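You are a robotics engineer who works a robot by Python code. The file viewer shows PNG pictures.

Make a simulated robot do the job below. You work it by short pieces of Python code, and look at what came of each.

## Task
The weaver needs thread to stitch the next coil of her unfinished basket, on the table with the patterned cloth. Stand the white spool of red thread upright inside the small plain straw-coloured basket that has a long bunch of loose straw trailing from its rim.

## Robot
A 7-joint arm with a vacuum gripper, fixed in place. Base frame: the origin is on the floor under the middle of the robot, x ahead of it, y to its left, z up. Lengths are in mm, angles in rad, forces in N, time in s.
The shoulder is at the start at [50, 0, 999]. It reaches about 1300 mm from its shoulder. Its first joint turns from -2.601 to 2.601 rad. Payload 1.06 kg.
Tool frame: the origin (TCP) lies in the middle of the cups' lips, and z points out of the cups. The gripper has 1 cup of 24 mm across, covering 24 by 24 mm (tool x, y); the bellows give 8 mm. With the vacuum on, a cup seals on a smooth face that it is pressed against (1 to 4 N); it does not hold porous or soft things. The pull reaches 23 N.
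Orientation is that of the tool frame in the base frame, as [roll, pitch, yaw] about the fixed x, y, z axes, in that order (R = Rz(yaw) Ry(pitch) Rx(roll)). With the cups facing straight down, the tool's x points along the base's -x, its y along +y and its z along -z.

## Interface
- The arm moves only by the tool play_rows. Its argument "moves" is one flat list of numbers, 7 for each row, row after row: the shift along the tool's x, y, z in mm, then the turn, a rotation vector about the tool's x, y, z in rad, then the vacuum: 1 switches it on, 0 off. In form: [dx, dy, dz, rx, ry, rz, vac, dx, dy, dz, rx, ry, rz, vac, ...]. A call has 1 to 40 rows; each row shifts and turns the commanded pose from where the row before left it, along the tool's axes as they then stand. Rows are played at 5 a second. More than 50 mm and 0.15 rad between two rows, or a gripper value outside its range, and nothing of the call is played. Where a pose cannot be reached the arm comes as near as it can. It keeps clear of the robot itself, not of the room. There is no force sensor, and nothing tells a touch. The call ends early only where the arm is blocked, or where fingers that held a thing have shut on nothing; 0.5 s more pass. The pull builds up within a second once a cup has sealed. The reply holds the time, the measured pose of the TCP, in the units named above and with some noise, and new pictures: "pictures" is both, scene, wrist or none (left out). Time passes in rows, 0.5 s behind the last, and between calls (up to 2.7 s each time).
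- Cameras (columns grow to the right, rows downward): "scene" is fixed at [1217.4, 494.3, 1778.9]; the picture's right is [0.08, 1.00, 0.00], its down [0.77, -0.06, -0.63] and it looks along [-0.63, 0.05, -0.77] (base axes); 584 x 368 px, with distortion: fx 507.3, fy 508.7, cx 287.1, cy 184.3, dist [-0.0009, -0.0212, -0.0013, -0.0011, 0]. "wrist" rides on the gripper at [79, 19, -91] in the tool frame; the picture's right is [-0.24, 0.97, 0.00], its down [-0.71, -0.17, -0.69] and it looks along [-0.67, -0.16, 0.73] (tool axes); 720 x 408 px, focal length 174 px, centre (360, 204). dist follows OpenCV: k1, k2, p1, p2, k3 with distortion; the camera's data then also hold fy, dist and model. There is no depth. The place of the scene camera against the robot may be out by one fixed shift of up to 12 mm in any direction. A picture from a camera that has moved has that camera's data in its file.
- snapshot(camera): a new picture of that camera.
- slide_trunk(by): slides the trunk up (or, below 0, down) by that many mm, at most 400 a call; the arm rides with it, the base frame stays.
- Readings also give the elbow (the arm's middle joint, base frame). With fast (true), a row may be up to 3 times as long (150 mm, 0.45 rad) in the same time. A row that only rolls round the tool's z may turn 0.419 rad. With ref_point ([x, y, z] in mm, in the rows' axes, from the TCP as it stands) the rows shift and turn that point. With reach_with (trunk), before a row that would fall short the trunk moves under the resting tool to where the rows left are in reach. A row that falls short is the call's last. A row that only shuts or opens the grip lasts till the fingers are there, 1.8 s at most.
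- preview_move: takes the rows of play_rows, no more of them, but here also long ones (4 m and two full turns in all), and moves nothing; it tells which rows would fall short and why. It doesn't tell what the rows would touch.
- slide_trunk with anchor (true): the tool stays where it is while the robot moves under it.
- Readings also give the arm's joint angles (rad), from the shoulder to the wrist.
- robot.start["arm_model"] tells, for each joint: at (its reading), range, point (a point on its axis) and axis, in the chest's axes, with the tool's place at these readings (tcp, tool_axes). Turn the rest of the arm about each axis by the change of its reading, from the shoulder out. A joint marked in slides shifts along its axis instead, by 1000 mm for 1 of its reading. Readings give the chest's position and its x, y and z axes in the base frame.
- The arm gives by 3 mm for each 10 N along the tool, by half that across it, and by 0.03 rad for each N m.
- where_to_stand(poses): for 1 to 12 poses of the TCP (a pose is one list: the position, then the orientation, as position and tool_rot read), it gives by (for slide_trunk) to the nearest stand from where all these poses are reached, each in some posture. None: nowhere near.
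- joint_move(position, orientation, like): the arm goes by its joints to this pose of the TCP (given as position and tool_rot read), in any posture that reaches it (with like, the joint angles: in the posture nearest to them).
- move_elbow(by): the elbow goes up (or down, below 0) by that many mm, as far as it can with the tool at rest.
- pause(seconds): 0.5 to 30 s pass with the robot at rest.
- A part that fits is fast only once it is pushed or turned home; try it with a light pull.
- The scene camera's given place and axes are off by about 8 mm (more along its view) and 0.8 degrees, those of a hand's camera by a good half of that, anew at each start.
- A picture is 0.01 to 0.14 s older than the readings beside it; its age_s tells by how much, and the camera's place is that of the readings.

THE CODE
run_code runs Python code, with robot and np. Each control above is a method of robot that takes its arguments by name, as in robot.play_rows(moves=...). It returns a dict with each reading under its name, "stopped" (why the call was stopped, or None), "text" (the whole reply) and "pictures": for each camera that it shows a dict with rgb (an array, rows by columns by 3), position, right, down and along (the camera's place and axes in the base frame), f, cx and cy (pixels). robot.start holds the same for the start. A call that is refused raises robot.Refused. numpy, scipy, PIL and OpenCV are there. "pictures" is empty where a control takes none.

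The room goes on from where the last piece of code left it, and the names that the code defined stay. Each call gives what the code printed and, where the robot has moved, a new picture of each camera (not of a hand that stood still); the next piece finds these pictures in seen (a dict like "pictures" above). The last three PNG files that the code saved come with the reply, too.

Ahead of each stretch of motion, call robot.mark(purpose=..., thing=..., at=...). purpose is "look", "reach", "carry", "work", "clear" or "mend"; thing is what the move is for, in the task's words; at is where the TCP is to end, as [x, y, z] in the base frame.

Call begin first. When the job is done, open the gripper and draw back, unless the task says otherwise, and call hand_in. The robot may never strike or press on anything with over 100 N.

Request:
begin()

```text
The code runs in /workdir/runs/start0.
time: 0.0
position: [274.9, 621.1, 1102.3]
tool_rot: [-3.141, 0.002, 3.141]
joint angles: [-1.223, 1.993, 0.122, 0.122, 0.0, -1.993, 1.223]
elbow: [243.0, 534.3, 1253.2]
trunk travel left (down, up): [-494.0, 216.0]
chest position: [-0.7, 1.3, 999.3]
chest axes: [[1.0, 0.0, 0.0001], [0.0, 1.0, -0.0002], [-0.0001, 0.0002, 1.0]]
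at 0 s; pictures: scene, wrist
```

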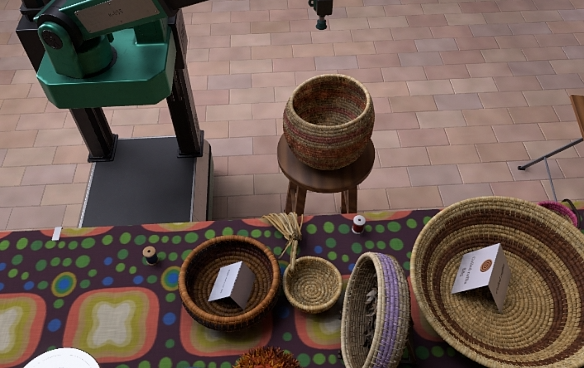

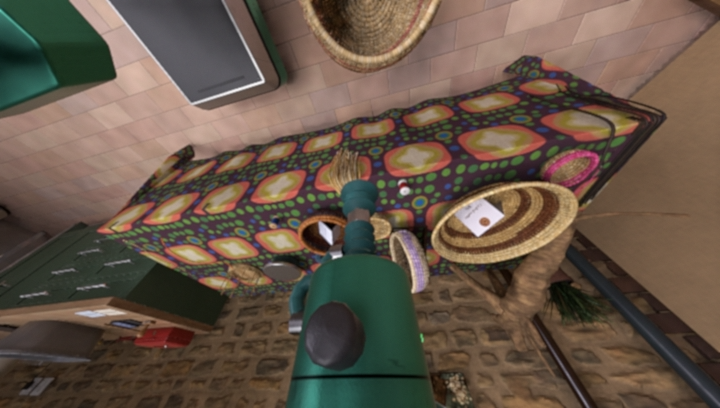

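```python
from PIL import Image
import cv2
print(robot.start.keys())
for k,v in robot.start.items():
    if k!='pictures': print(k,v)
P=robot.start['pictures']
for c in P:
    print(c,{k:v for k,v in P[c].items() if k!='rgb'})
def crop(p,box,s,name):
    im=Image.fromarray(np.asarray(p['rgb']).astype(np.uint8)).crop(box)
    im=im.resize((im.width*s,im.height*s),Image.BICUBIC); im.save(name)
crop(P['scene'],(240,190,420,330),6,'a.png')
crop(P['wrist'],(320,140,460,260),7,'b.png')
crop(P['scene'],(0,0,584,368),2,'c.png')
```

```text
dict_keys(['stopped', 'text', 'time', 'position', 'tool_rot', 'joint angles', 'elbow', 'trunk travel left (down, up)', 'chest position', 'chest axes', 'pictures', 'arm_model'])
stopped None
text time: 0.0
position: [274.9, 621.1, 1102.3]
tool_rot: [-3.141, 0.002, 3.141]
joint angles: [-1.223, 1.993, 0.122, 0.122, 0.0, -1.993, 1.223]
elbow: [243.0, 534.3, 1253.2]
trunk travel left (down, up): [-494.0, 216.0]
chest position: [-0.7, 1.3, 999.3]
chest axes: [[1.0, 0.0, 0.0001], [0.0, 1.0, -0.0002], [-0.0001, 0.0002, 1.0]]
time 0.0
position [274.9, 621.1, 1102.3]
tool_rot [-3.141, 0.002, 3.141]
joint angles [-1.223, 1.993, 0.122, 0.122, 0.0, -1.993, 1.223]
elbow [243.0, 534.3, 1253.2]
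trunk travel left (down, up) [-494.0, 216.0]
chest position [-0.7, 1.3, 999.3]
chest axes [[1.0, 0.0, 0.0001], [0.0, 1.0, -0.0002], [-0.0001, 0.0002, 1.0]]
arm_model {'at': [-1.2226, 1.99264, 0.12147, 0.12147, 0.0, -1.99264, 1.2226], 'range': [[-2.56563, 2.56563], [0.66323, 2.40855], [0.0, 0.31416], [0.0, 0.31416], [-2.86234, 2.86234], [-2.00713, 2.00713], [-3.00197, 3.00197]], 'point': [[50.0, -0.1, -129.9], [50.1, -0.2, 0.1], [199.9, 412.7, 197.2], [243.9, 534.0, 255.2], [243.9, 534.0, 255.2], [275.1, 619.7, 296.1], [275.1, 619.7, 231.1]], 'axis': [[-0.0001, 0.0002, -1.0], [0.94, -0.3412, -0.0001], [0.3113, 0.8575, 0.4095], [0.3113, 0.8575, 0.4095], [0.3113, 0.8575, 0.4095], [0.94, -0.3412, -0.0001], [0.0, 0.0001, -1.0]], 'slides': [False, False, True, True, False, False, False], 'tcp': [275.0, 619.7, 103.1], 'tool_axes': [[-1.0, 0.0, 0.0], [0.0, 1.0, 0.0001], [0.0, 0.0001, -1.0]]}
scene {'position': array([1217.4,  494.3, 1778.9]), 'right': array([0.0765, 0.9971, 0.    ]), 'down': array([ 0.7718, -0.0592, -0.6332]), 'along': array([-0.6313,  0.0485, -0.774 ]), 'f': 507.3, 'cx': 287.1, 'cy': 184.3, 'fy': 508.7, 'dist': array([-0.0009, -0.0212, -0.0013, -0.0011,  0.    ]), 'model': 'radial', 'age_s': 0.044}
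wrist {'position': array([ 196.4,  640.5, 1193.4]), 'right': array([2.345e-01, 9.721e-01, 1.000e-04]), 'down': array([ 0.7093, -0.1712,  0.6839]), 'along': array([ 0.6648, -0.1602, -0.7297]), 'f': 174.1, 'cx': 360.0, 'cy': 204.0, 'age_s': 0.039}
at 0 s; pictures: a.png, b.png, c.png
```

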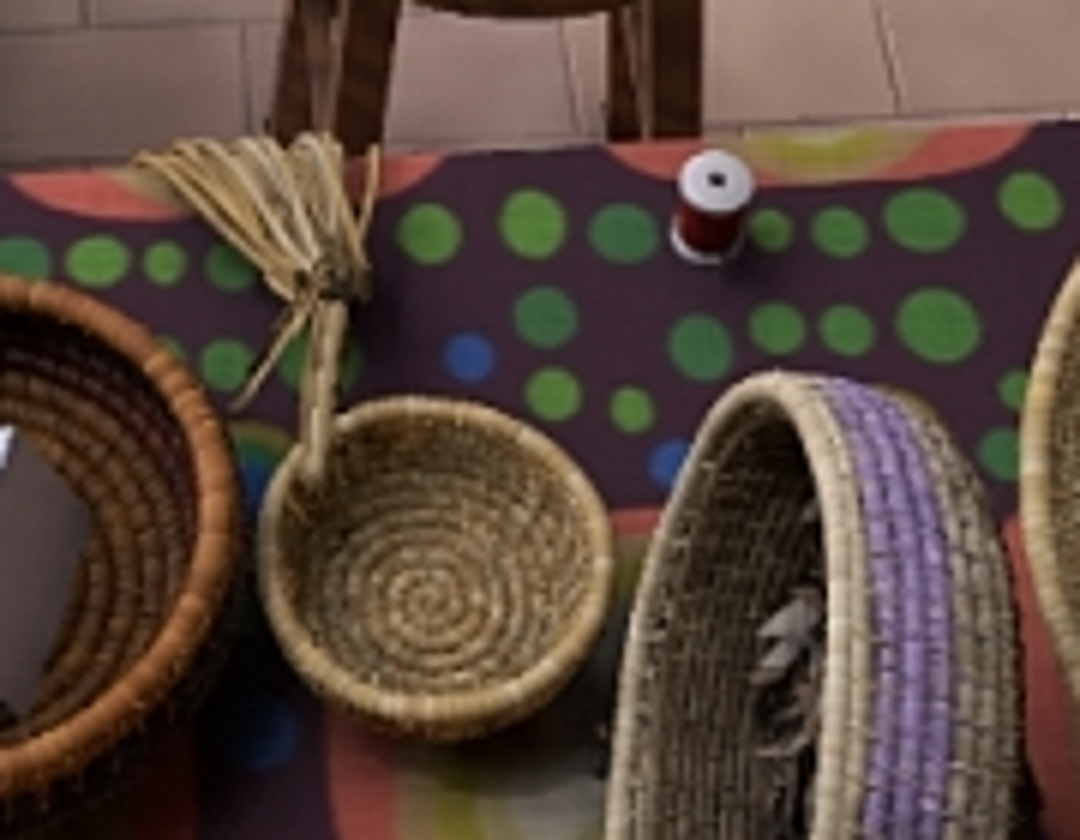

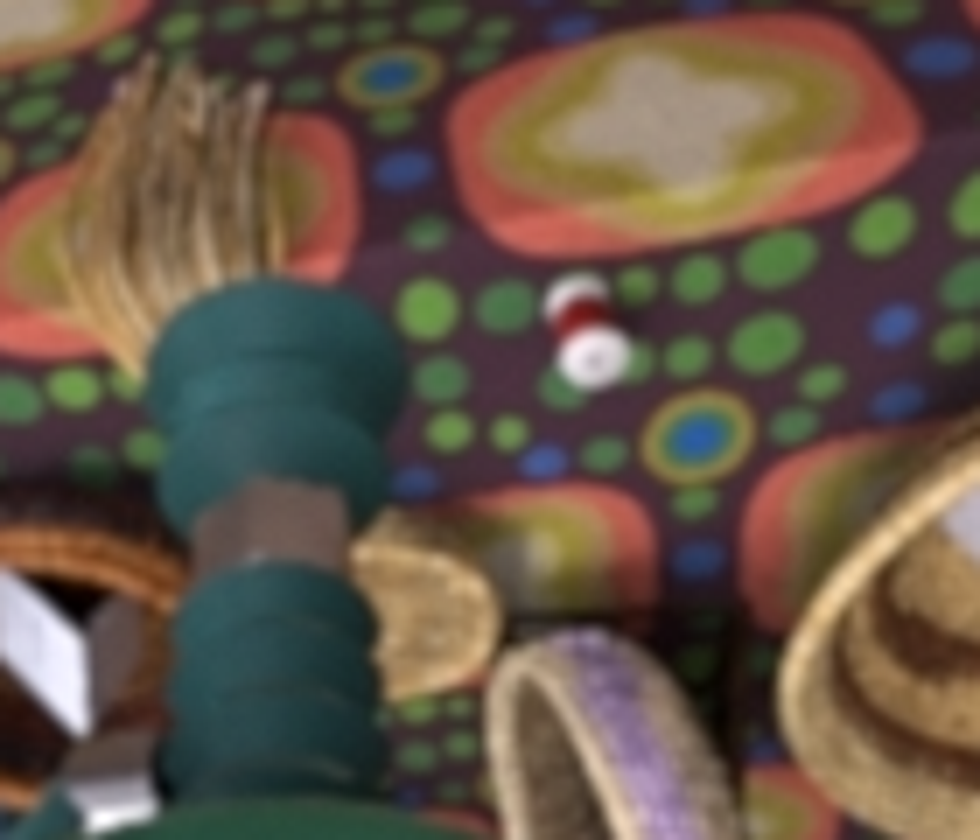

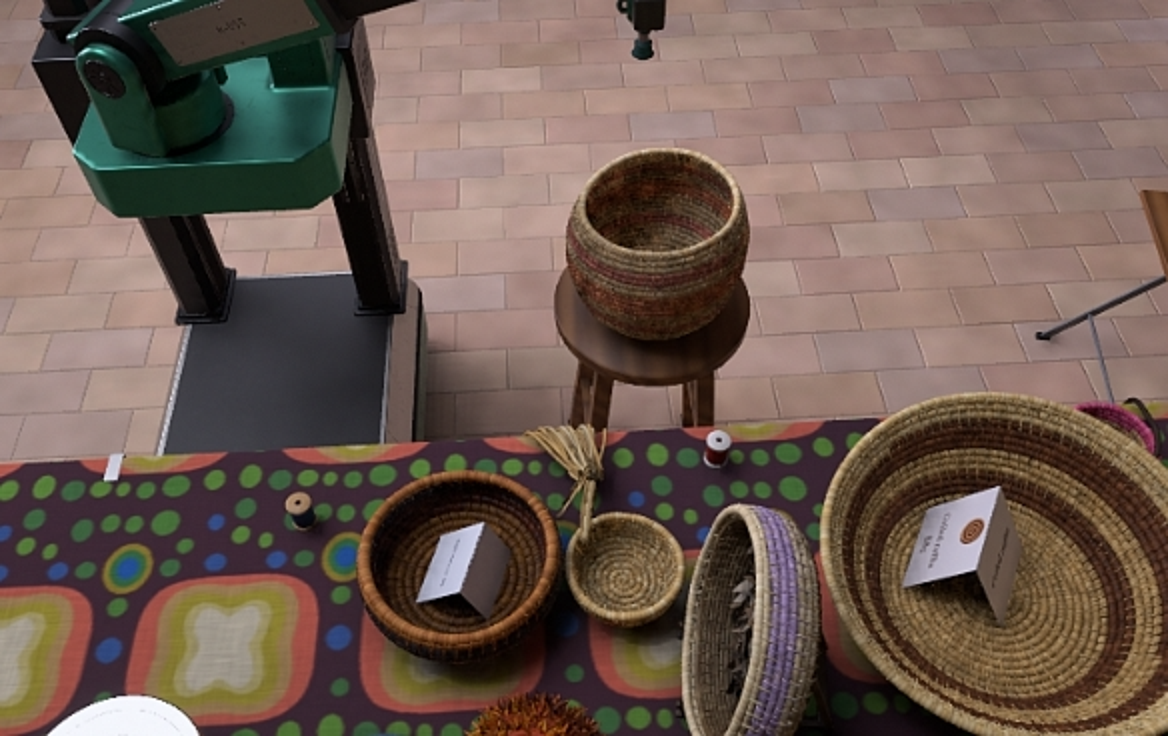

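```python
from scipy.spatial.transform import Rotation as Rot
def ray(p,u,v):
    # u,v in pixel-edge coordinates (0,0 = corner)
    fx=p['f']; fy=p.get('fy',fx)
    if 'dist' in p:
        K=np.array([[fx,0,p['cx']],[0,fy,p['cy']],[0,0,1]])
        x,y=cv2.undistortPoints(np.array([[[u,v]]],float),K,np.array(p['dist']))[0,0]
    else: x,y=(u-p['cx'])/fx,(v-p['cy'])/fy
    d=x*np.array(p['right'])+y*np.array(p['down'])+np.array(p['along'])
    return np.array(p['position'],float),d/np.linalg.norm(d)
def tri(rs):
    A=np.zeros((3,3));b=np.zeros(3)
    for o,d in rs:
        M=np.eye(3)-np.outer(d,d);A+=M;b+=M@o
    X=np.linalg.solve(A,b)
    return X,[np.linalg.norm(np.cross(X-o,d)) for o,d in rs]
def proj(p,X):
    v=np.array(X)-p['position']; x,y,z=v@p['right'],v@p['down'],v@p['along']
    fx=p['f']; fy=p.get('fy',fx)
    if 'dist' in p:
        K=np.array([[fx,0,p['cx']],[0,fy,p['cy']],[0,0,1]])
        return cv2.projectPoints(np.array([[x,y,z]]),np.zeros(3),np.zeros(3),K,np.array(p['dist']))[0][0,0]
    return np.array([p['cx']+fx*x/z,p['cy']+fy*y/z])
def onz(p,u,v,z):
    o,d=ray(p,u,v); return o+d*(z-o[2])/d[2]
S=lambda a:(240+a[0]/6,190+a[1]/6)
W=lambda a:(320+a[0]/7,140+a[1]/7)
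pairs=[((716,180),(596,358)),((532,223),(428,310)),((624,233),(505,306)),((770,230),(636,284)),((840,232),(699,279)),((924,219),(778,258)),((1030,201),(882,227)),((545,317),(440,378)),((847,322),(687,356)),((938,325),(766,344)),((553,394),(449,431)),((632,409),(509,433))]
for s,w in pairs:
    X,e=tri([ray(P['scene'],*S(s)),ray(P['wrist'],*W(w))]); print(X.round(1),np.round(e,1))
print('tcp in scene',proj(P['scene'],robot.start['position']),'in wrist',proj(P['wrist'],robot.start['position']))
crop(P['scene'],(295,0,345,40),16,'a.png')
crop(P['scene'],(340,205,380,245),20,'b.png')
crop(P['wrist'],(0,0,720,408),2,'c.png')
```

```text
[539.9 705.4 798.3] [11.9 11.9]
[527.2 638.3 760.2] [10.2 10.2]
[534.5 673.3 758.7] [11.8 11.8]
[537.9 731.5 757. ] [12.9 12.9]
[541.8 759.  757. ] [13.4 13.4]
[539.  793.2 756.8] [14.4 14.4]
[534.3 837.2 755.8] [15.5 15.5]
[570.  637.9 756.9] [10.5 10.5]
[584.4 753.3 757.5] [13.5 13.5]
[588.  789.4 755.1] [13.7 13.7]
[604.9 636.9 756.1] [10.1 10.1]
[614.1 665.9 755.5] [10.9 10.9]
tcp in scene [311.57047615  45.57804155] in wrist [359.34289127 199.27905409]
at 0 s; pictures: a.png, b.png, c.png
```

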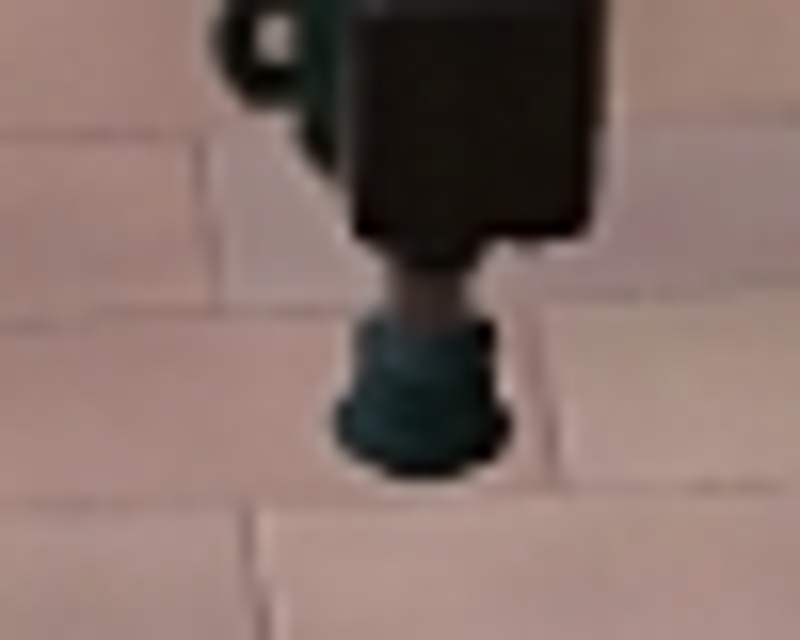

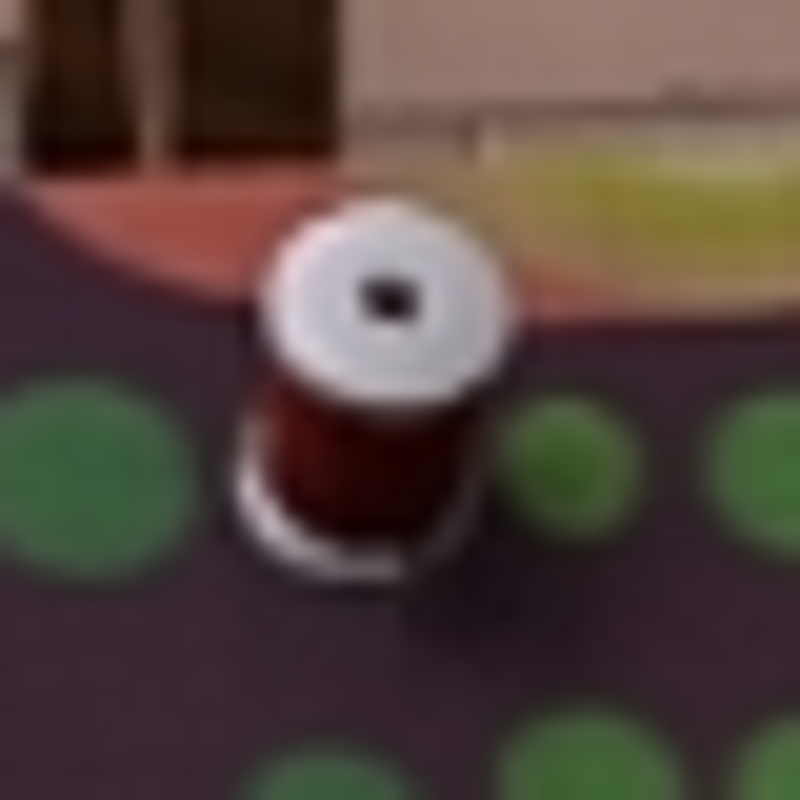

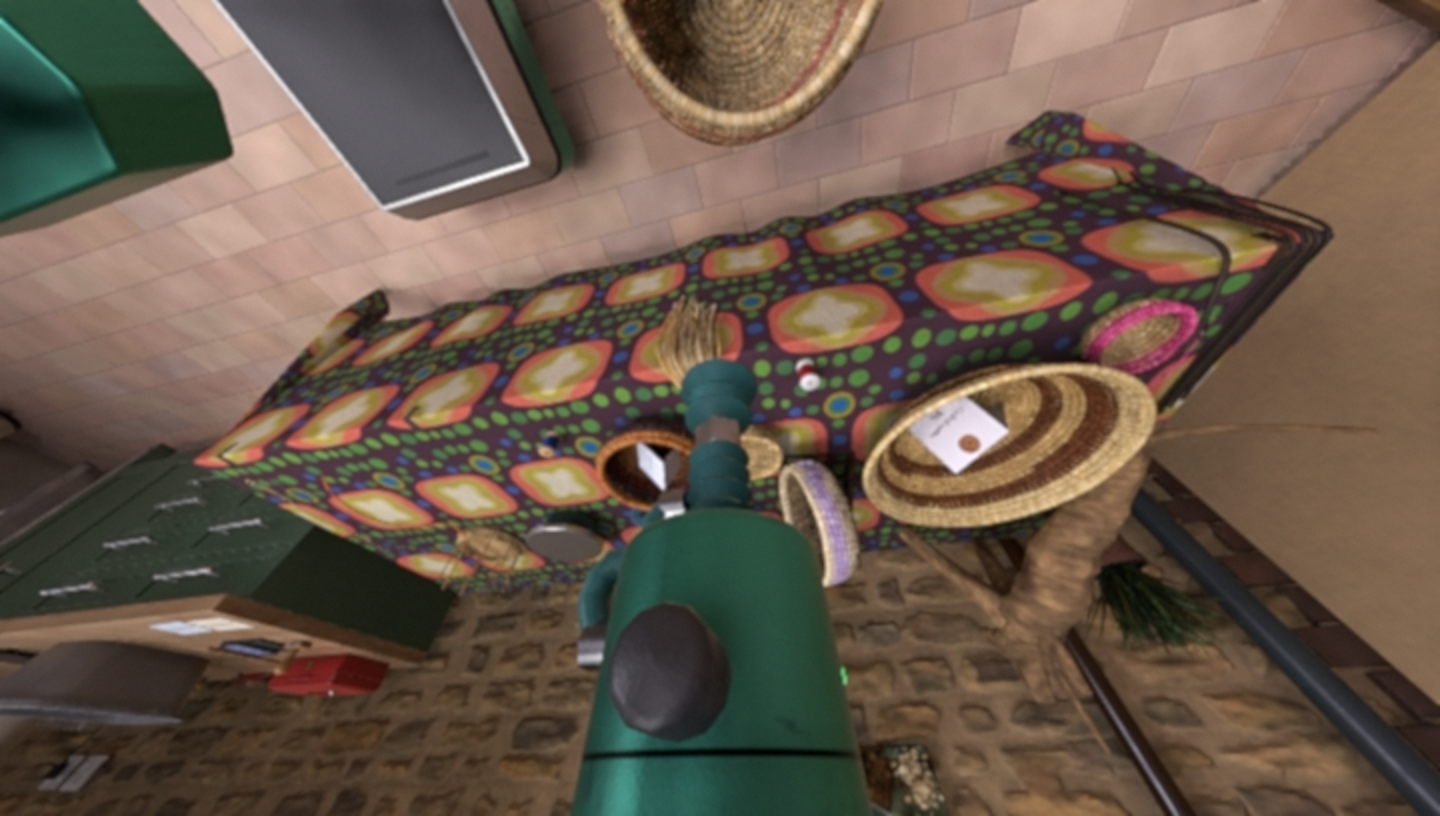

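```python
def avgsnap(cam,n=6):
    ps=[];rs=[]
    for i in range(n):
        r=robot.snapshot(camera=cam); ps.append(r['pictures'][cam]); rs.append(r)
    p=dict(ps[0]); p['rgb']=np.mean([np.asarray(q['rgb'],float) for q in ps],0)
    for k in ('position','right','down','along'): p[k]=np.mean([q[k] for q in ps],0)
    return p,rs
s0,rs=avgsnap('scene'); w0,rw=avgsnap('wrist')
print(rs[0]['text']); 
for r in rw: print(r.get('position'),r.get('tool_rot'),r['pictures']['wrist']['position'],r['pictures']['wrist']['along'])
for z in (790,800,810): print(onz(w0,*W((596,358)),z))
def ortho(p,z,x0=440,x1=1000,y0=0,y1=1100,s=1.0):
    xs=np.arange(x0,x1,s)+s/2; ys=np.arange(y0,y1,s)+s/2
    X,Y=np.meshgrid(xs,ys,indexing='ij'); V=np.stack([X,Y,np.full_like(X,z)],-1)-p['position']
    x=V@p['right']/(V@p['along']); y=V@p['down']/(V@p['along'])
    if 'dist' in p:
        k1,k2,p1,p2,k3=p['dist']; r2=x*x+y*y; k=1+k1*r2+k2*r2*r2
        x,y=x*k+2*p1*x*y+p2*(r2+2*x*x),y*k+p1*(r2+2*y*y)+2*p2*x*y
    u=p['cx']+p['f']*x-0.5; v=p['cy']+p.get('fy',p['f'])*y-0.5
    return cv2.remap(np.asarray(p['rgb'],np.float32),u.astype(np.float32),v.astype(np.float32),cv2.INTER_CUBIC).clip(0,255)
Image.fromarray(np.vstack([ortho(s0,757),ortho(w0,757)]).astype(np.uint8)).save('a.png')
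crop(s0,(0,0,584,368),3,'b.png')
crop(w0,(240,100,600,320),5,'c.png')
```

```text
taken
None None [ 196.4  640.5 1193.4] [ 0.6648 -0.1602 -0.7297]
None None [ 196.4  640.5 1193.4] [ 0.6648 -0.1602 -0.7297]
None None [ 196.4  640.5 1193.4] [ 0.6648 -0.1602 -0.7297]
None None [ 196.4  640.5 1193.4] [ 0.6648 -0.1602 -0.7297]
None None [ 196.4  640.5 1193.4] [ 0.6648 -0.1602 -0.7297]
None None [ 196.4  640.5 1193.4] [ 0.6648 -0.1602 -0.7297]
[544.49696003 694.53354554 790.        ]
[535.86788319 693.19409226 800.        ]
[527.23880634 691.85463897 810.        ]
at 0 s; pictures: a.png, b.png, c.png
```

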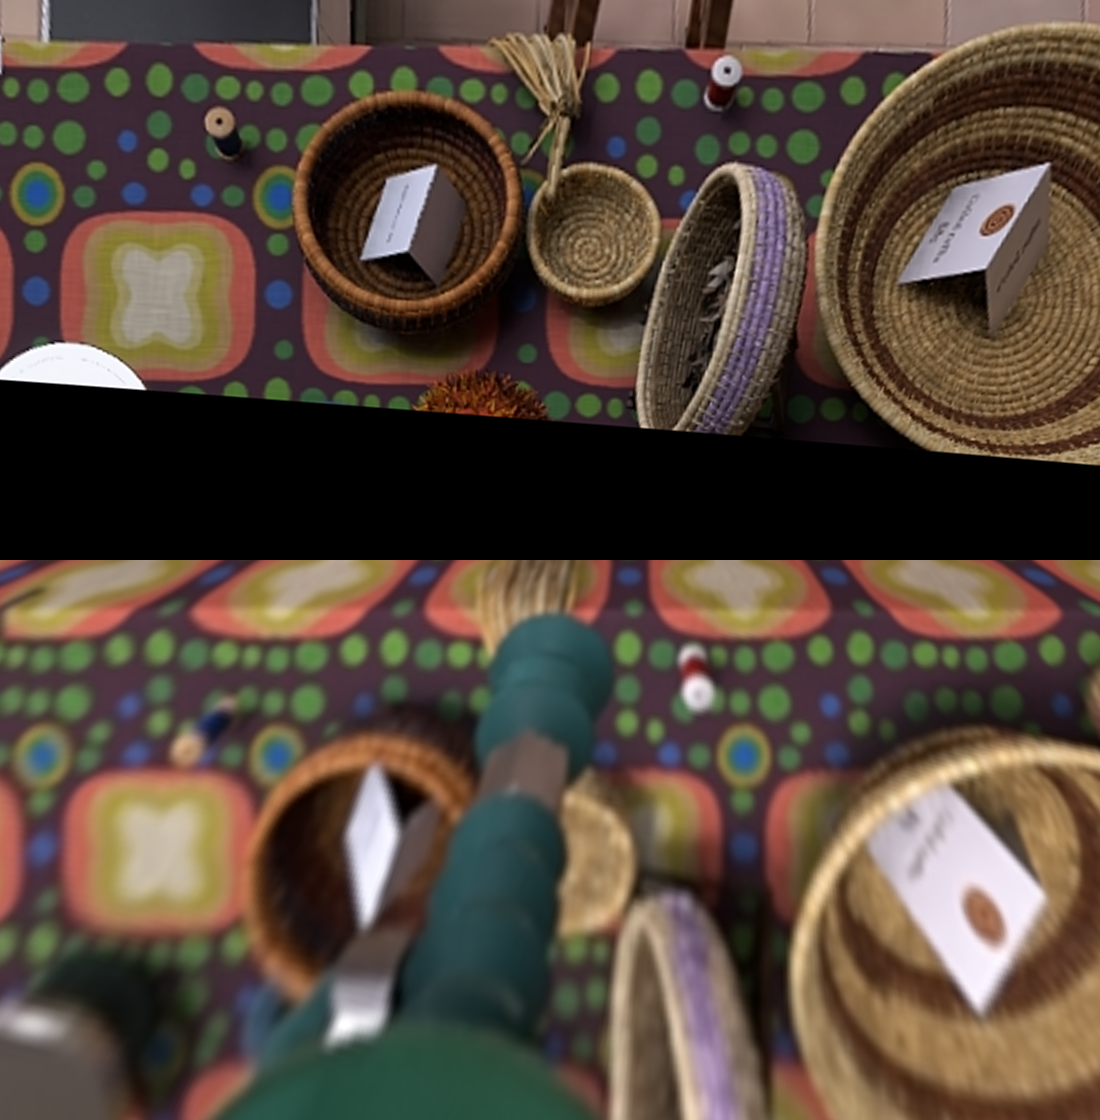

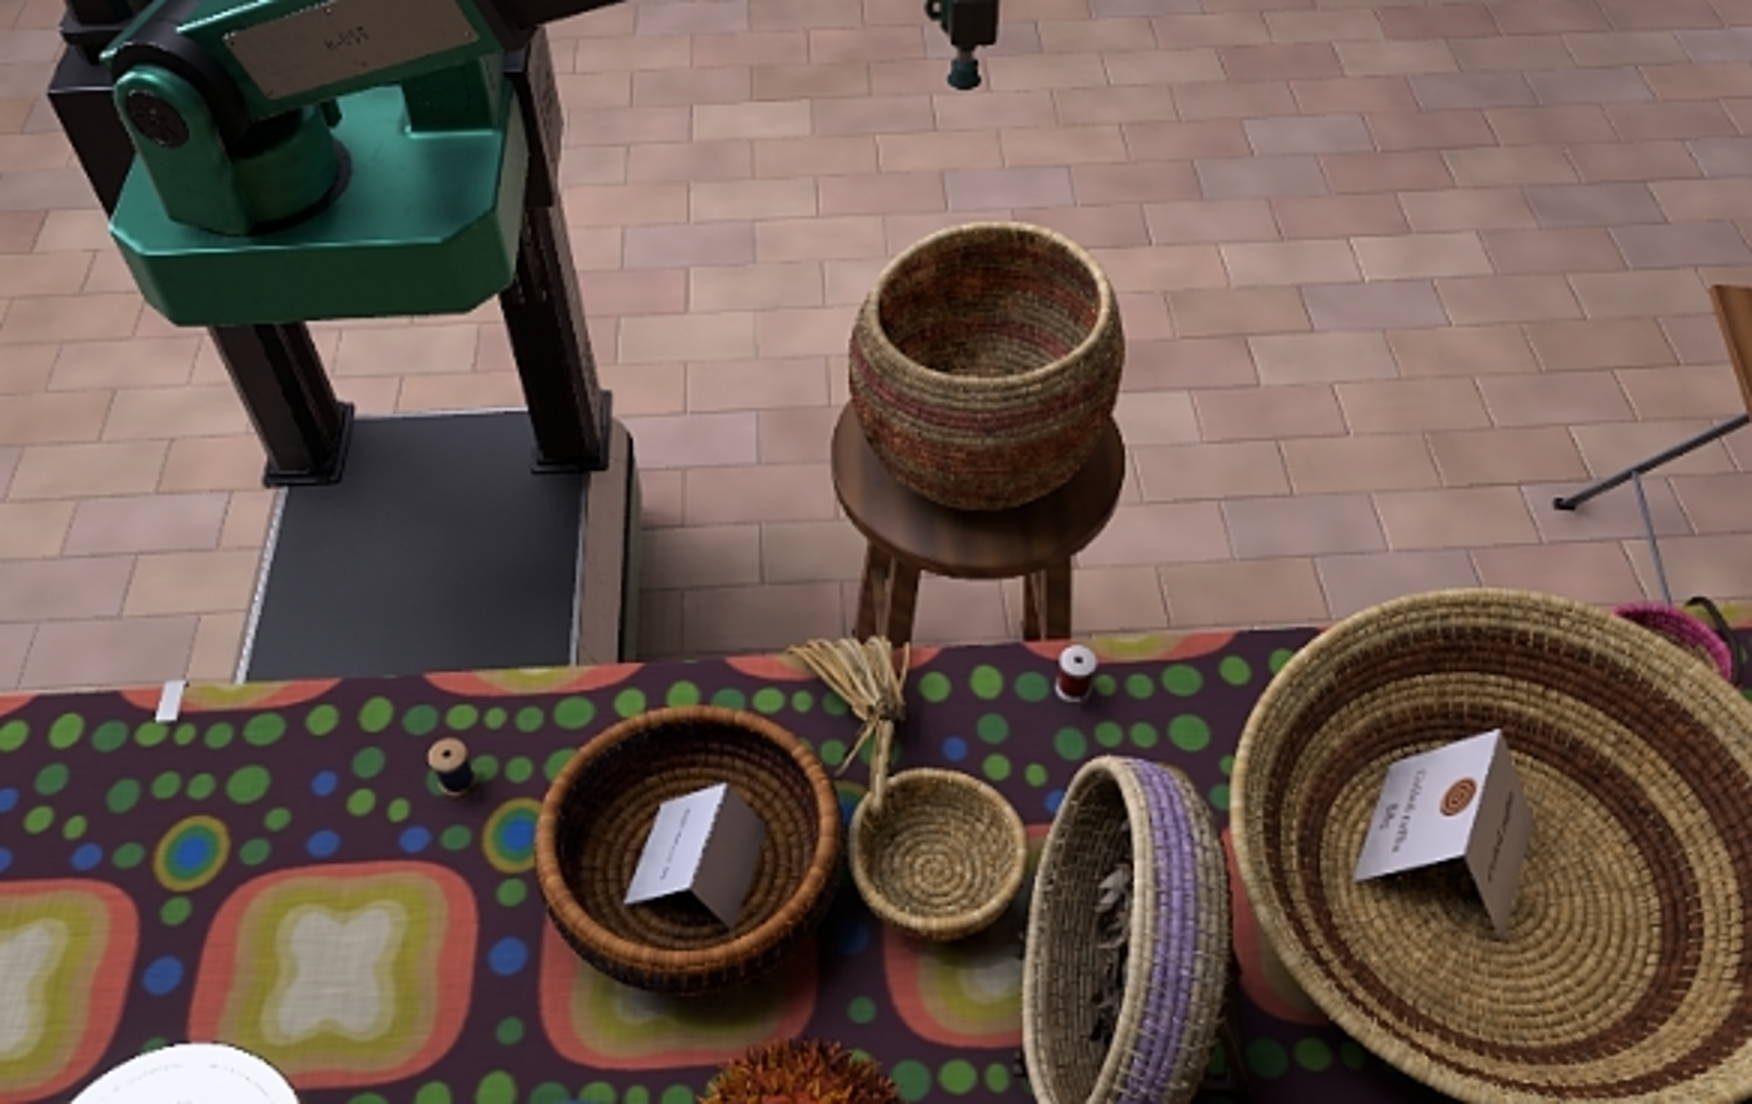

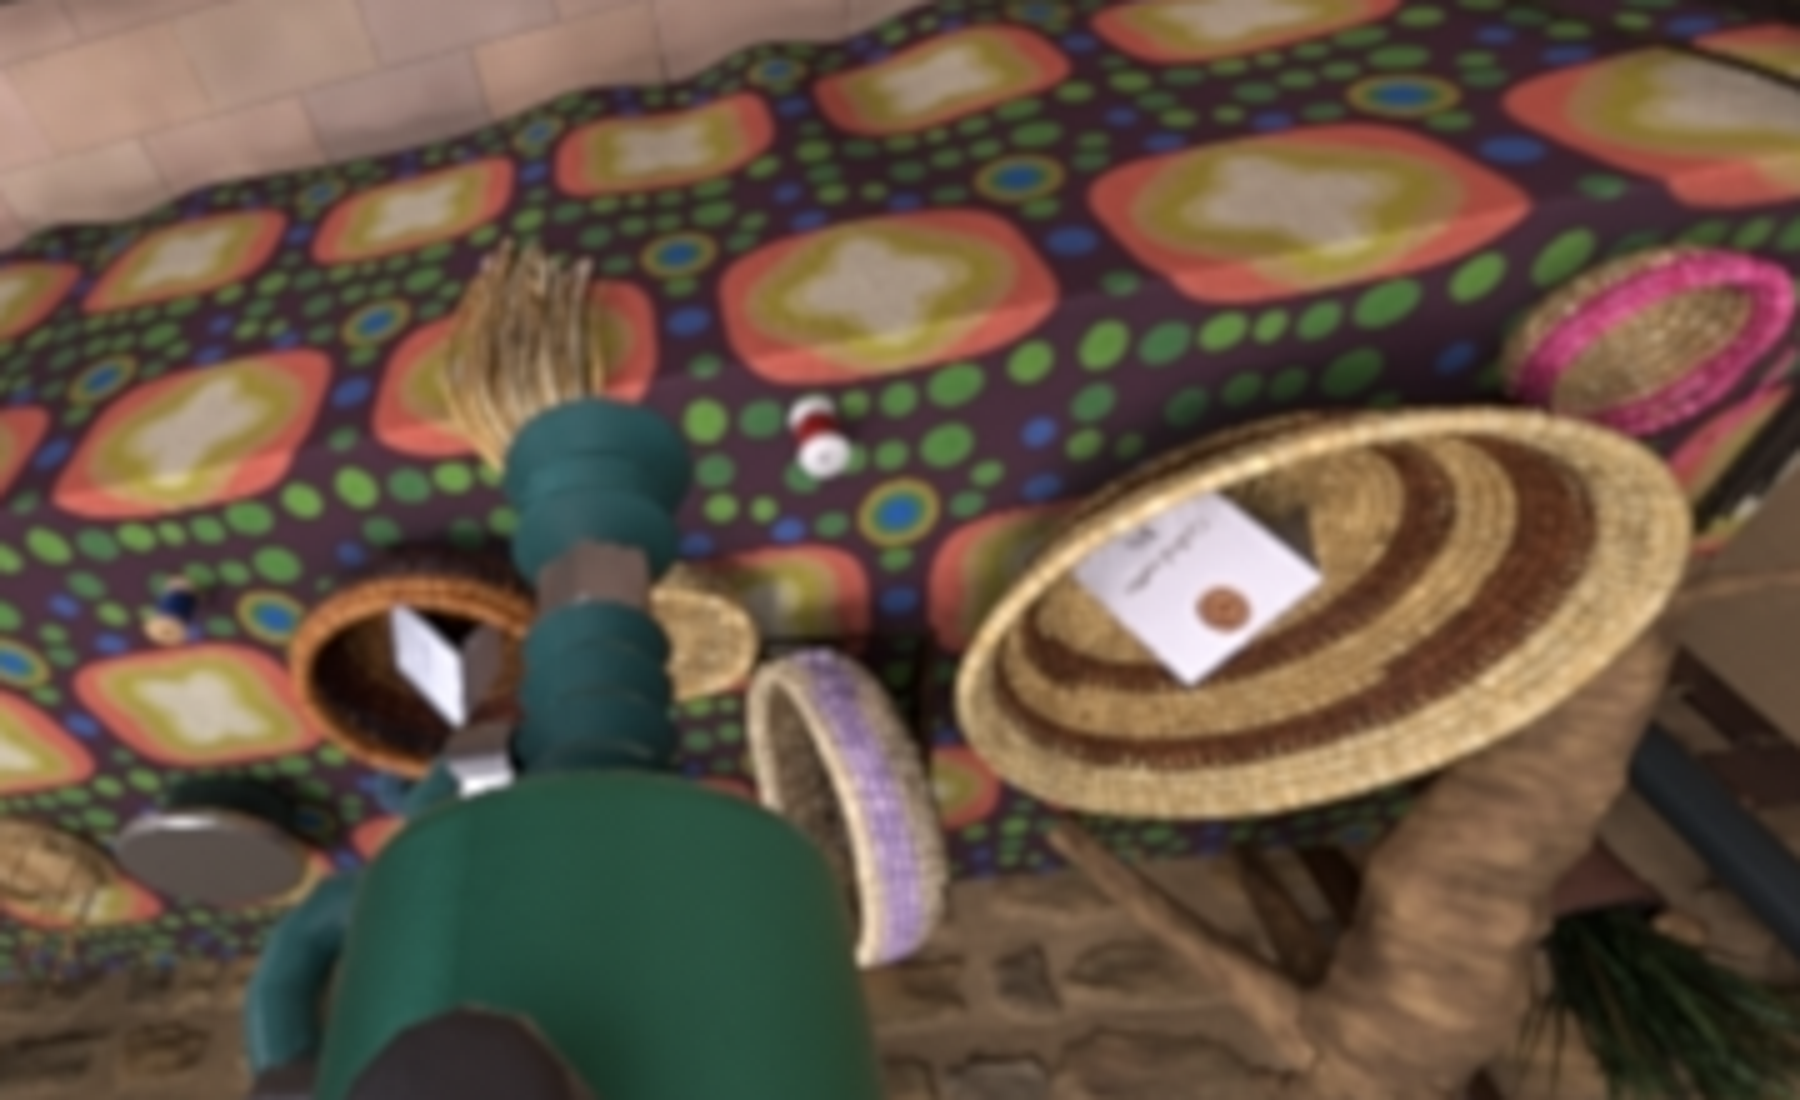

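```python
from scipy import ndimage as ndi
from scipy.optimize import least_squares
def dots(p,z,x0=490,x1=900,y0=0,y1=1100):
    o=ortho(p,z,x0,x1,y0,y1); o=ndi.gaussian_filter(o,(1,1,0))
    R,G,B=o[...,0],o[...,1],o[...,2]
    f=(G-R)/(G+R+10)
    m=(f>0.03)
    L,n=ndi.label(m); out=[]
    for i,sl in enumerate(ndi.find_objects(L)):
        idx=np.argwhere(L[sl]==i+1)+[sl[0].start,sl[1].start]
        if not 90<len(idx)<1500: continue
        ev=np.linalg.eigvalsh(np.cov(idx.T))
        if ev[1]/ev[0]>2.2: continue
        if len(idx)/(4*np.pi*np.sqrt(ev[0]*ev[1]))<0.975: continue
        c=idx.mean(0)+0.5+[x0,y0]
        out.append((c[0],c[1],len(idx),*proj(p,[c[0],c[1],z])))
    return np.array(out)
ds=dots(s0,757); dw=dots(w0,757); print(len(ds),len(dw))
# rough map scene->wrist
M=[]
for d in ds:
    q=np.array([d[0]+1,43+(d[1]-37)*(778-43)/(807-37)])
    e=np.linalg.norm(dw[:,:2]-q,axis=1); j=e.argmin()
    if e[j]<8: M.append((d,dw[j]))
print(len(M))
def corr(p,t):
    q=dict(p); Rm=np.stack([p['right'],p['down'],p['along']],1)
    U,_,Vt=np.linalg.svd(Rm); Rm=U@Vt
    R2=Rm@Rot.from_rotvec(t[3:6]).as_matrix()
    q['position']=np.array(p['position'])+Rm@t[:3]; q['right'],q['down'],q['along']=R2.T
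    return q
tcp0=np.array(robot.start['position'])
def res(t):
    s=corr(s0,t[:6]); w=corr(w0,t[6:12]); z=t[12]; r=[]
    for a,b in M:
        X=onz(s,a[3],a[4],z); r+=list((proj(w,X)-b[3:5])/0.3)
    r+=list((proj(s,tcp0)-[321.4,26.3])/0.6)
    r+=list((proj(w,tcp0)-[359.7,193.6])/1.5)
    r+=list(t[:3]/[10,10,15])+list(t[3:6]/0.014)+list(t[6:9]/[4,4,6])+list(t[9:12]/0.008)
    return np.array(r)
f=least_squares(res,np.r_[np.zeros(12),757],x_scale=[10]*3+[.01]*3+[5]*3+[.01]*3+[10],loss='soft_l1')
print(f.x.round(4)); print(f.fun.round(1)); print(np.sqrt(np.diag(np.linalg.inv(f.jac.T@f.jac))).round(4))
sc=corr(s0,f.x[:6]); wc=corr(w0,f.x[6:12])
print(tri([ray(sc,359.4,220.0),ray(wc,*W((596,358)))]))
print(onz(sc,*S((432,602)),f.x[12]+8))
```

```text
59 45
16
[-1.188700e+00  5.881300e+00  4.282000e-01 -2.960000e-02 -1.670000e-02
 -3.300000e-03 -4.976000e-01  2.861600e+00  8.153200e+00 -4.100000e-03
  1.200000e-03  5.800000e-03  7.297394e+02]
[ 0.1 -0.1  0.3 -0.1 -0.5 -0.8 -0.2  0.  -0.   0.2  0.  -0.4  0.1  0.3
 -0.1  0.4  0.1 -0.5  0.3 -0.1  0.3 -0.  -0.2 -0.4 -1.2  0.6  0.9  0.8
  0.3  0.4 -0.7 -0.2 -0.1  0.2  0.1  0.2 -0.1  0.6  0.  -2.1 -1.2 -0.2
 -0.1  0.7  1.4 -0.5  0.2  0.7]
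[8.10060e+00 9.42840e+00 1.45525e+01 7.80000e-03 6.70000e-03 5.70000e-03
 1.15680e+00 1.20150e+00 2.34050e+00 6.00000e-03 5.80000e-03 5.20000e-03
 5.76830e+00]
(array([568.44518774, 694.7740434 , 771.53944308]), [np.float64(0.03321501100449355), np.float64(0.033215011004271225)])
[724.22238848 568.60608909 737.73937075]
at 0 s; pictures: none, as the robot has not moved
```

```python
Rt=np.diag([-1.,1,-1])
cmd=np.array([274.9,621.1,1102.3])
def bez(ctrl,n=400):
    from math import comb
    c=np.array(ctrl,float);k=len(c)-1;t=np.linspace(0,1,n)[:,None]
    return sum(comb(k,i)*t**i*(1-t)**(k-i)*c[i] for i in range(k+1))
def rows_for(path,n,vac):
    s=np.r_[0,np.cumsum(np.linalg.norm(np.diff(path,axis=0),axis=1))]
    t=np.linspace(0,1,n+1); u=(0.5-0.5*np.cos(np.pi*t))*s[-1]
    pts=np.stack([np.interp(u,s,path[:,i]) for i in range(3)],1)
    d=np.diff(pts,axis=0)@Rt
    assert np.linalg.norm(d,axis=1).max()<50,np.linalg.norm(d,axis=1).max()
    return [float(x) for r in d for x in (*r,0,0,0,vac)]
goal=np.array([558,693,915.])
mv=rows_for(bez([cmd,[500,680,1080],goal]),13,0)
pv=robot.preview_move(moves=mv); print(pv['text'])
print(robot.where_to_stand(poses=[[568,695,765,np.pi,0,np.pi],[724,569,770,np.pi,0,np.pi],[724,569,950,np.pi,0,np.pi]])['text'])
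```

```text
every row is in reach
by: 0.0
at 0 s; pictures: scene, wrist
```

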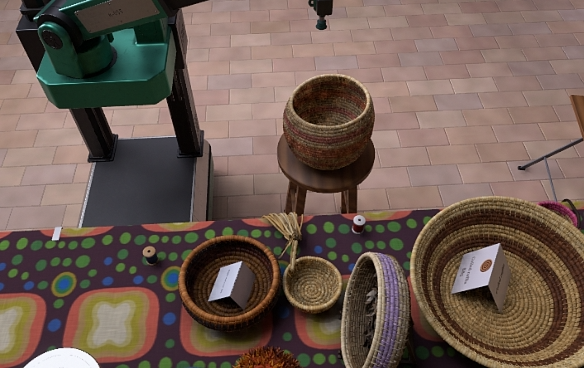

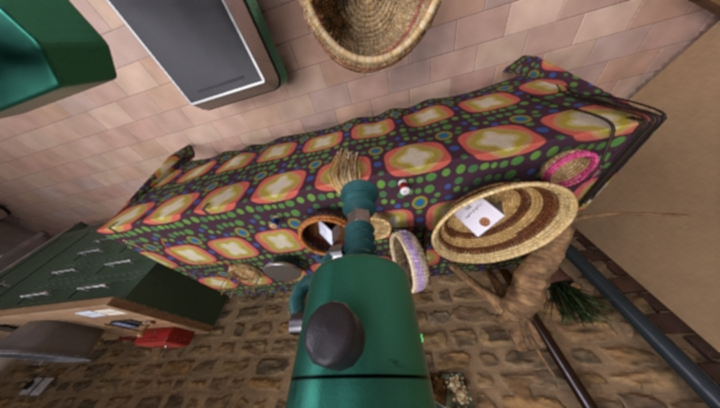

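```python
robot.mark(purpose="reach",thing="white spool of red thread",at=[568,695,770])
r1=robot.play_rows(moves=mv); cmd=goal; print(r1['text'])
s1,_=avgsnap('scene',4); w1,rw=avgsnap('wrist',4)
for r in rw: print(r['pictures']['wrist']['position'],r['pictures']['wrist']['along'])
crop(s1,(240,90,440,330),5,'a.png')
crop(w1,(220,80,480,300),6,'b.png')
print(proj(sc,r1['position']))
```

```text
time: 3.1
position: [557.8, 692.2, 915.3]
tool_rot: [-3.141, 0.002, 3.141]
joint angles: [-0.937, 1.696, 0.192, 0.192, 0.0, -1.696, 0.937]
elbow: [500.8, 611.7, 1094.8]
joints allow a turn about the tool's z of: [1.92, -3.84]
trunk travel left (down, up): [-494.0, 216.0]
chest position: [-0.6, 1.3, 999.3]
chest axes: [[1.0, 0.0, 0.0], [0.0, 1.0, -0.0002], [0.0, 0.0002, 1.0]]
[ 478.   712.7 1005.4] [ 0.6654 -0.1617 -0.7288]
[ 478.   712.7 1005.4] [ 0.6654 -0.1617 -0.7288]
[ 478.   712.7 1005.4] [ 0.6654 -0.1617 -0.7288]
[ 478.   712.7 1005.4] [ 0.6654 -0.1617 -0.7288]
[364.31157748 178.82030645]
at 3 s; pictures: scene, wrist, a.png, b.png
```

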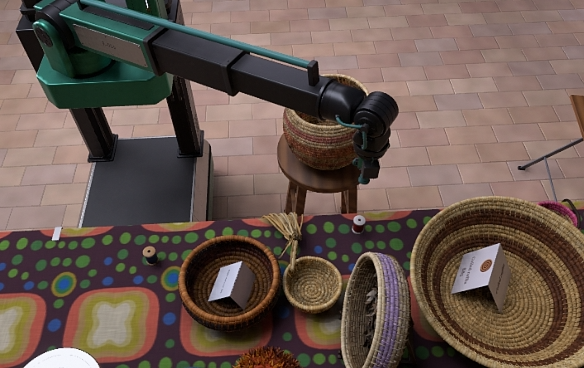

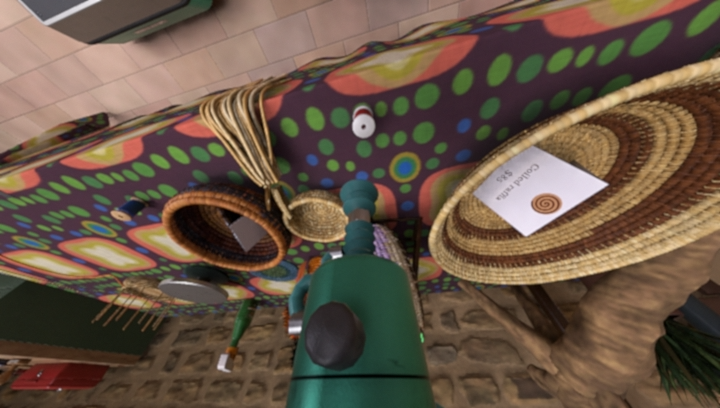

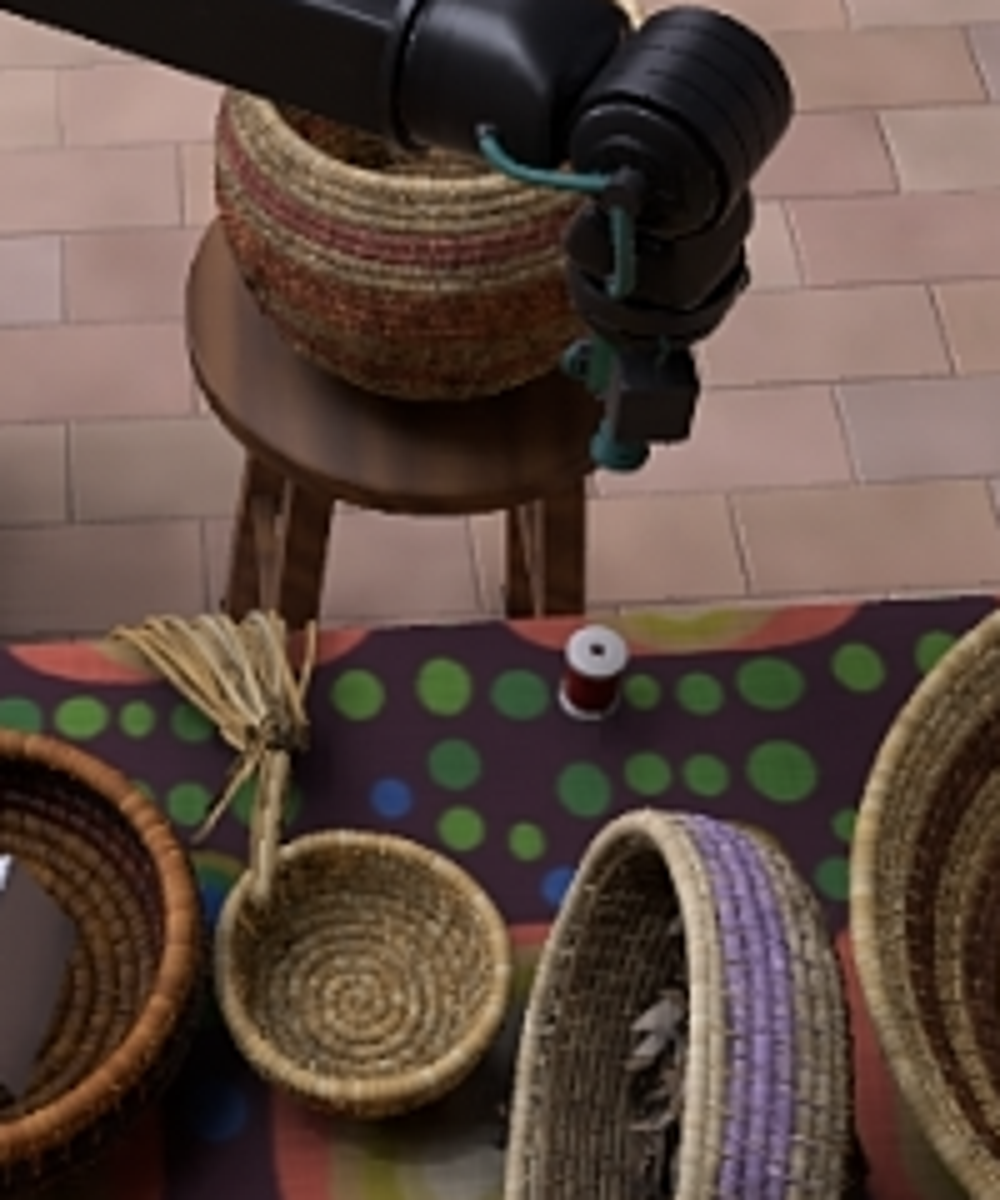

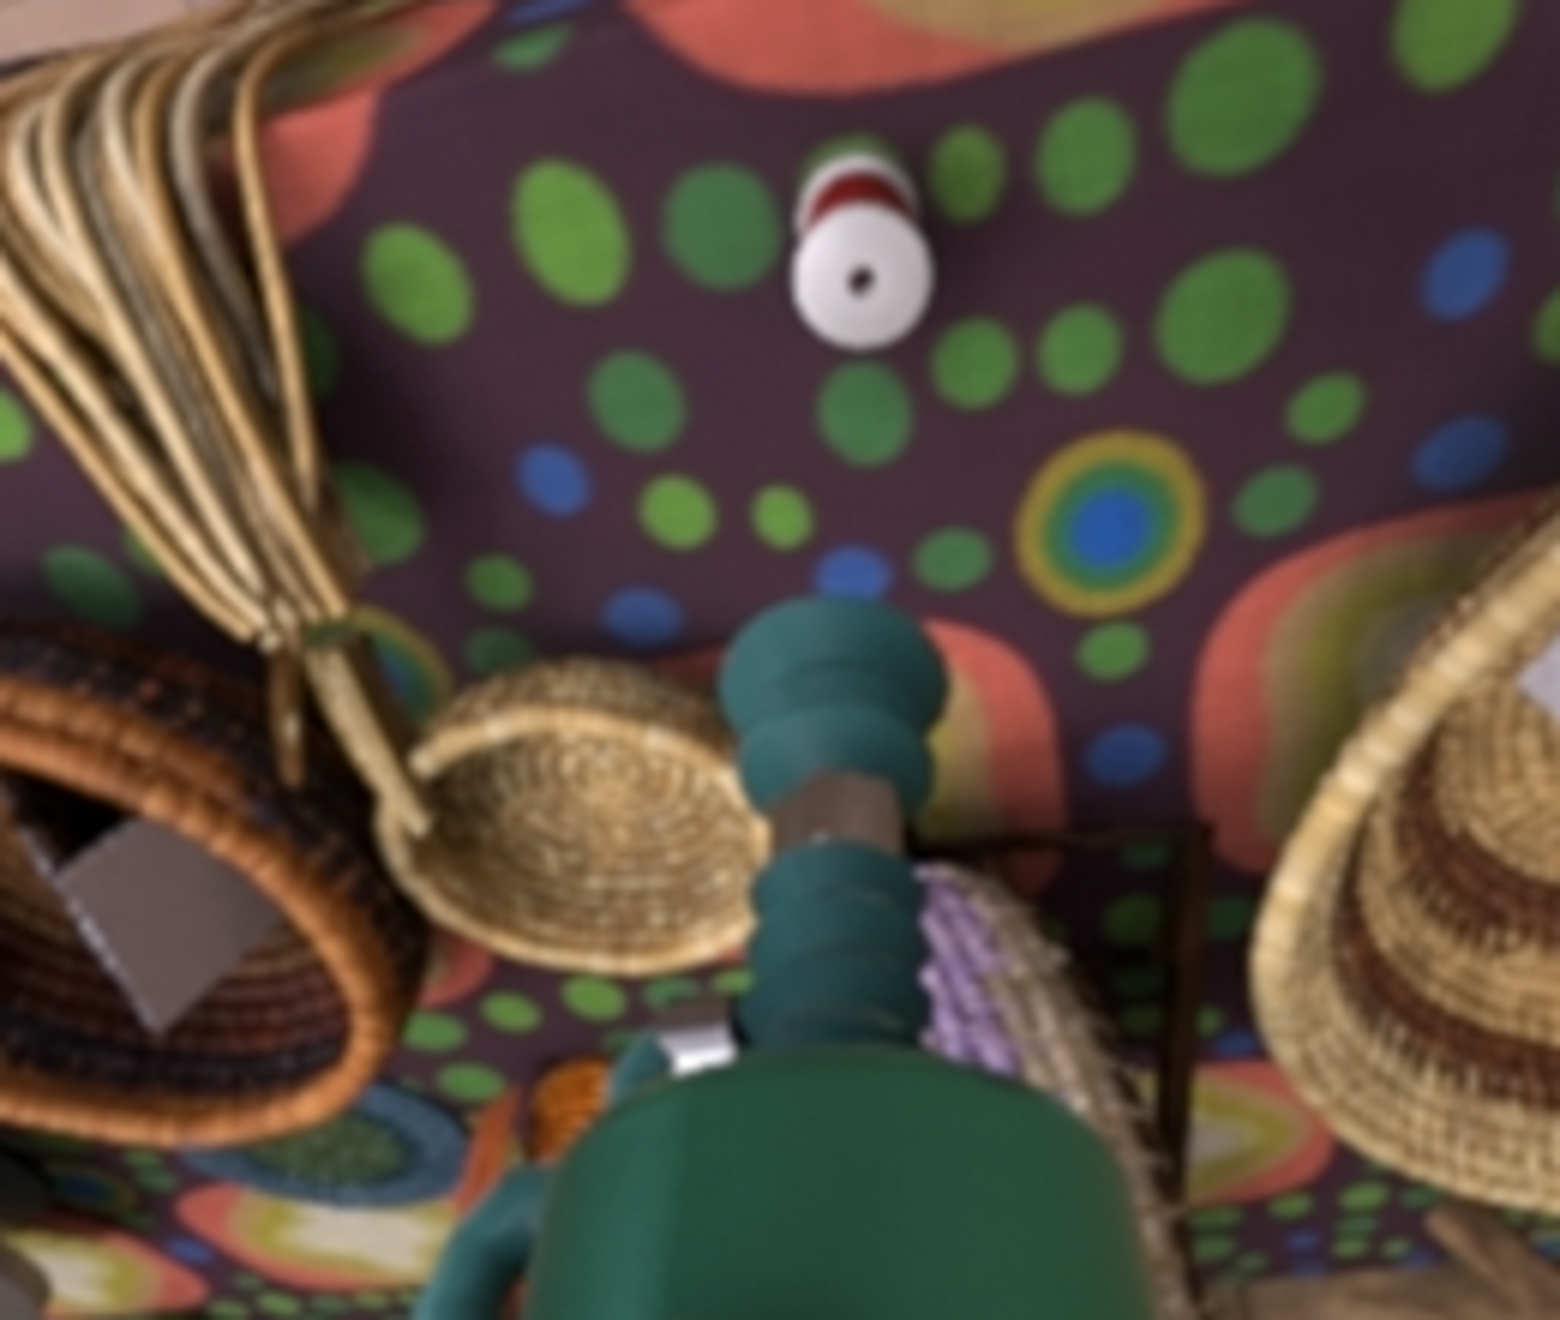

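```python
crop(s1,(345,160,385,200),20,'a.png')
crop(w1,(270,170,390,260),10,'b.png')
T=f.x.copy()
def bundle(ws,cups,T,cupw=(359.7,193.6),cupsig=2.0):
    z=T[12]
    cams=[corr(s0,T[:6])]+[corr(w,T[6:12]) for w in ws]
    D=[dots(c,z,525,950,-50,1150) for c in cams]
    tracks=[]
    for i,dd in enumerate(D):
        for d in dd:
            for t in tracks:
                if np.linalg.norm(t['xy']-d[:2])<8 and abs(np.log(d[2]/t['a']))<0.3 and i not in t['o']:
                    t['o'][i]=d[3:5];break
            else: tracks.append({'xy':d[:2].copy(),'a':d[2],'o':{i:d[3:5]}})
    tracks=[t for t in tracks if len(t['o'])>1]
    n=len(ws)
    def getc(t):
        return [corr(s0,t[:6])]+[corr(corr(w,t[6:12]),t[13+6*i:19+6*i]) for i,w in enumerate(ws)]
    def res(t):
        c=getc(t); r=[]; XY=t[13+6*n:].reshape(-1,2)
        for tr,xy in zip(tracks,XY):
            for i,uv in tr['o'].items(): r+=list((proj(c[i],[*xy,t[12]])-uv)/0.2)
        for X,uv in cups: r+=list((proj(c[0],X)-uv)/0.7)
        r+=list((proj(c[1],tcp0)-cupw)/cupsig)
        r+=list(t[:3]/[10,10,15])+list(t[3:6]/0.014)+list(t[6:9]/[4,4,6])+list(t[9:12]/0.008)
        for i in range(n): r+=list(t[13+6*i:16+6*i]/0.6)+list(t[16+6*i:19+6*i]/0.0015)
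        return np.array(r)
    x0=np.r_[T[:13],np.zeros(6*n),np.concatenate([t['xy'] for t in tracks])]
    f=least_squares(res,x0,x_scale='jac',loss='soft_l1',max_nfev=40)
    sd=np.sqrt(np.diag(np.linalg.inv(f.jac.T@f.jac)))
    np.set_printoptions(suppress=True)
    print(len(tracks),'tracks; rms',np.sqrt(np.mean(f.fun**2))); print(f.x[:13+6*n].round(4)); print(sd[:13].round(4)); print(f.fun[-(12+6*n+2+2*len(cups)):].round(1))
    return f.x[:13+6*n],getc(f.x)
cups=[(tcp0,(321.4,26.3)),(np.array(r1['position']),(364.2,179.6))]
T,C=bundle([w0,w1],cups,T)
W1=lambda a:(220+a[0]/6,80+a[1]/6)
print('spool',tri([ray(C[0],359.4,220.0),ray(C[1],*W((596,358))),ray(C[2],*W1((861,280)))]))
print('basket floor',tri([ray(C[0],*S((432,602))),ray(C[2],*W1((607,783)))]))
```

```text
52 tracks; rms 0.4942009672172999
[ -1.6683   9.3335   9.3453  -0.0253  -0.0146  -0.0084  -1.0651   3.3113
   9.4089  -0.0018   0.0066   0.0011 731.2873   0.0571  -0.2025  -0.0457
   0.0006  -0.0004   0.0001  -0.081    0.274    0.0973  -0.0007   0.0006
  -0.0001]
[5.4108 5.0432 3.241  0.0043 0.0046 0.0026 0.9773 1.356  1.271  0.0019
 0.0023 0.0028 1.5366]
[ 0.  -0.1 -0.2  0.4  0.   0.1 -0.2  0.9  0.6 -1.8 -1.  -0.6 -0.3  0.8
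  1.6 -0.2  0.8  0.1  0.1 -0.3 -0.1  0.4 -0.3  0.1 -0.1  0.5  0.2 -0.5
  0.4 -0.1]
spool (array([565.61382447, 696.47556974, 772.99332538]), [np.float64(0.19674168492217153), np.float64(0.3741421768125132), np.float64(0.43844315742223533)])
basket floor (array([722.63560851, 570.99502724, 743.26351335]), [np.float64(0.3454301168659669), np.float64(0.3454301168656557)])
at 3 s; pictures: a.png, b.png
```

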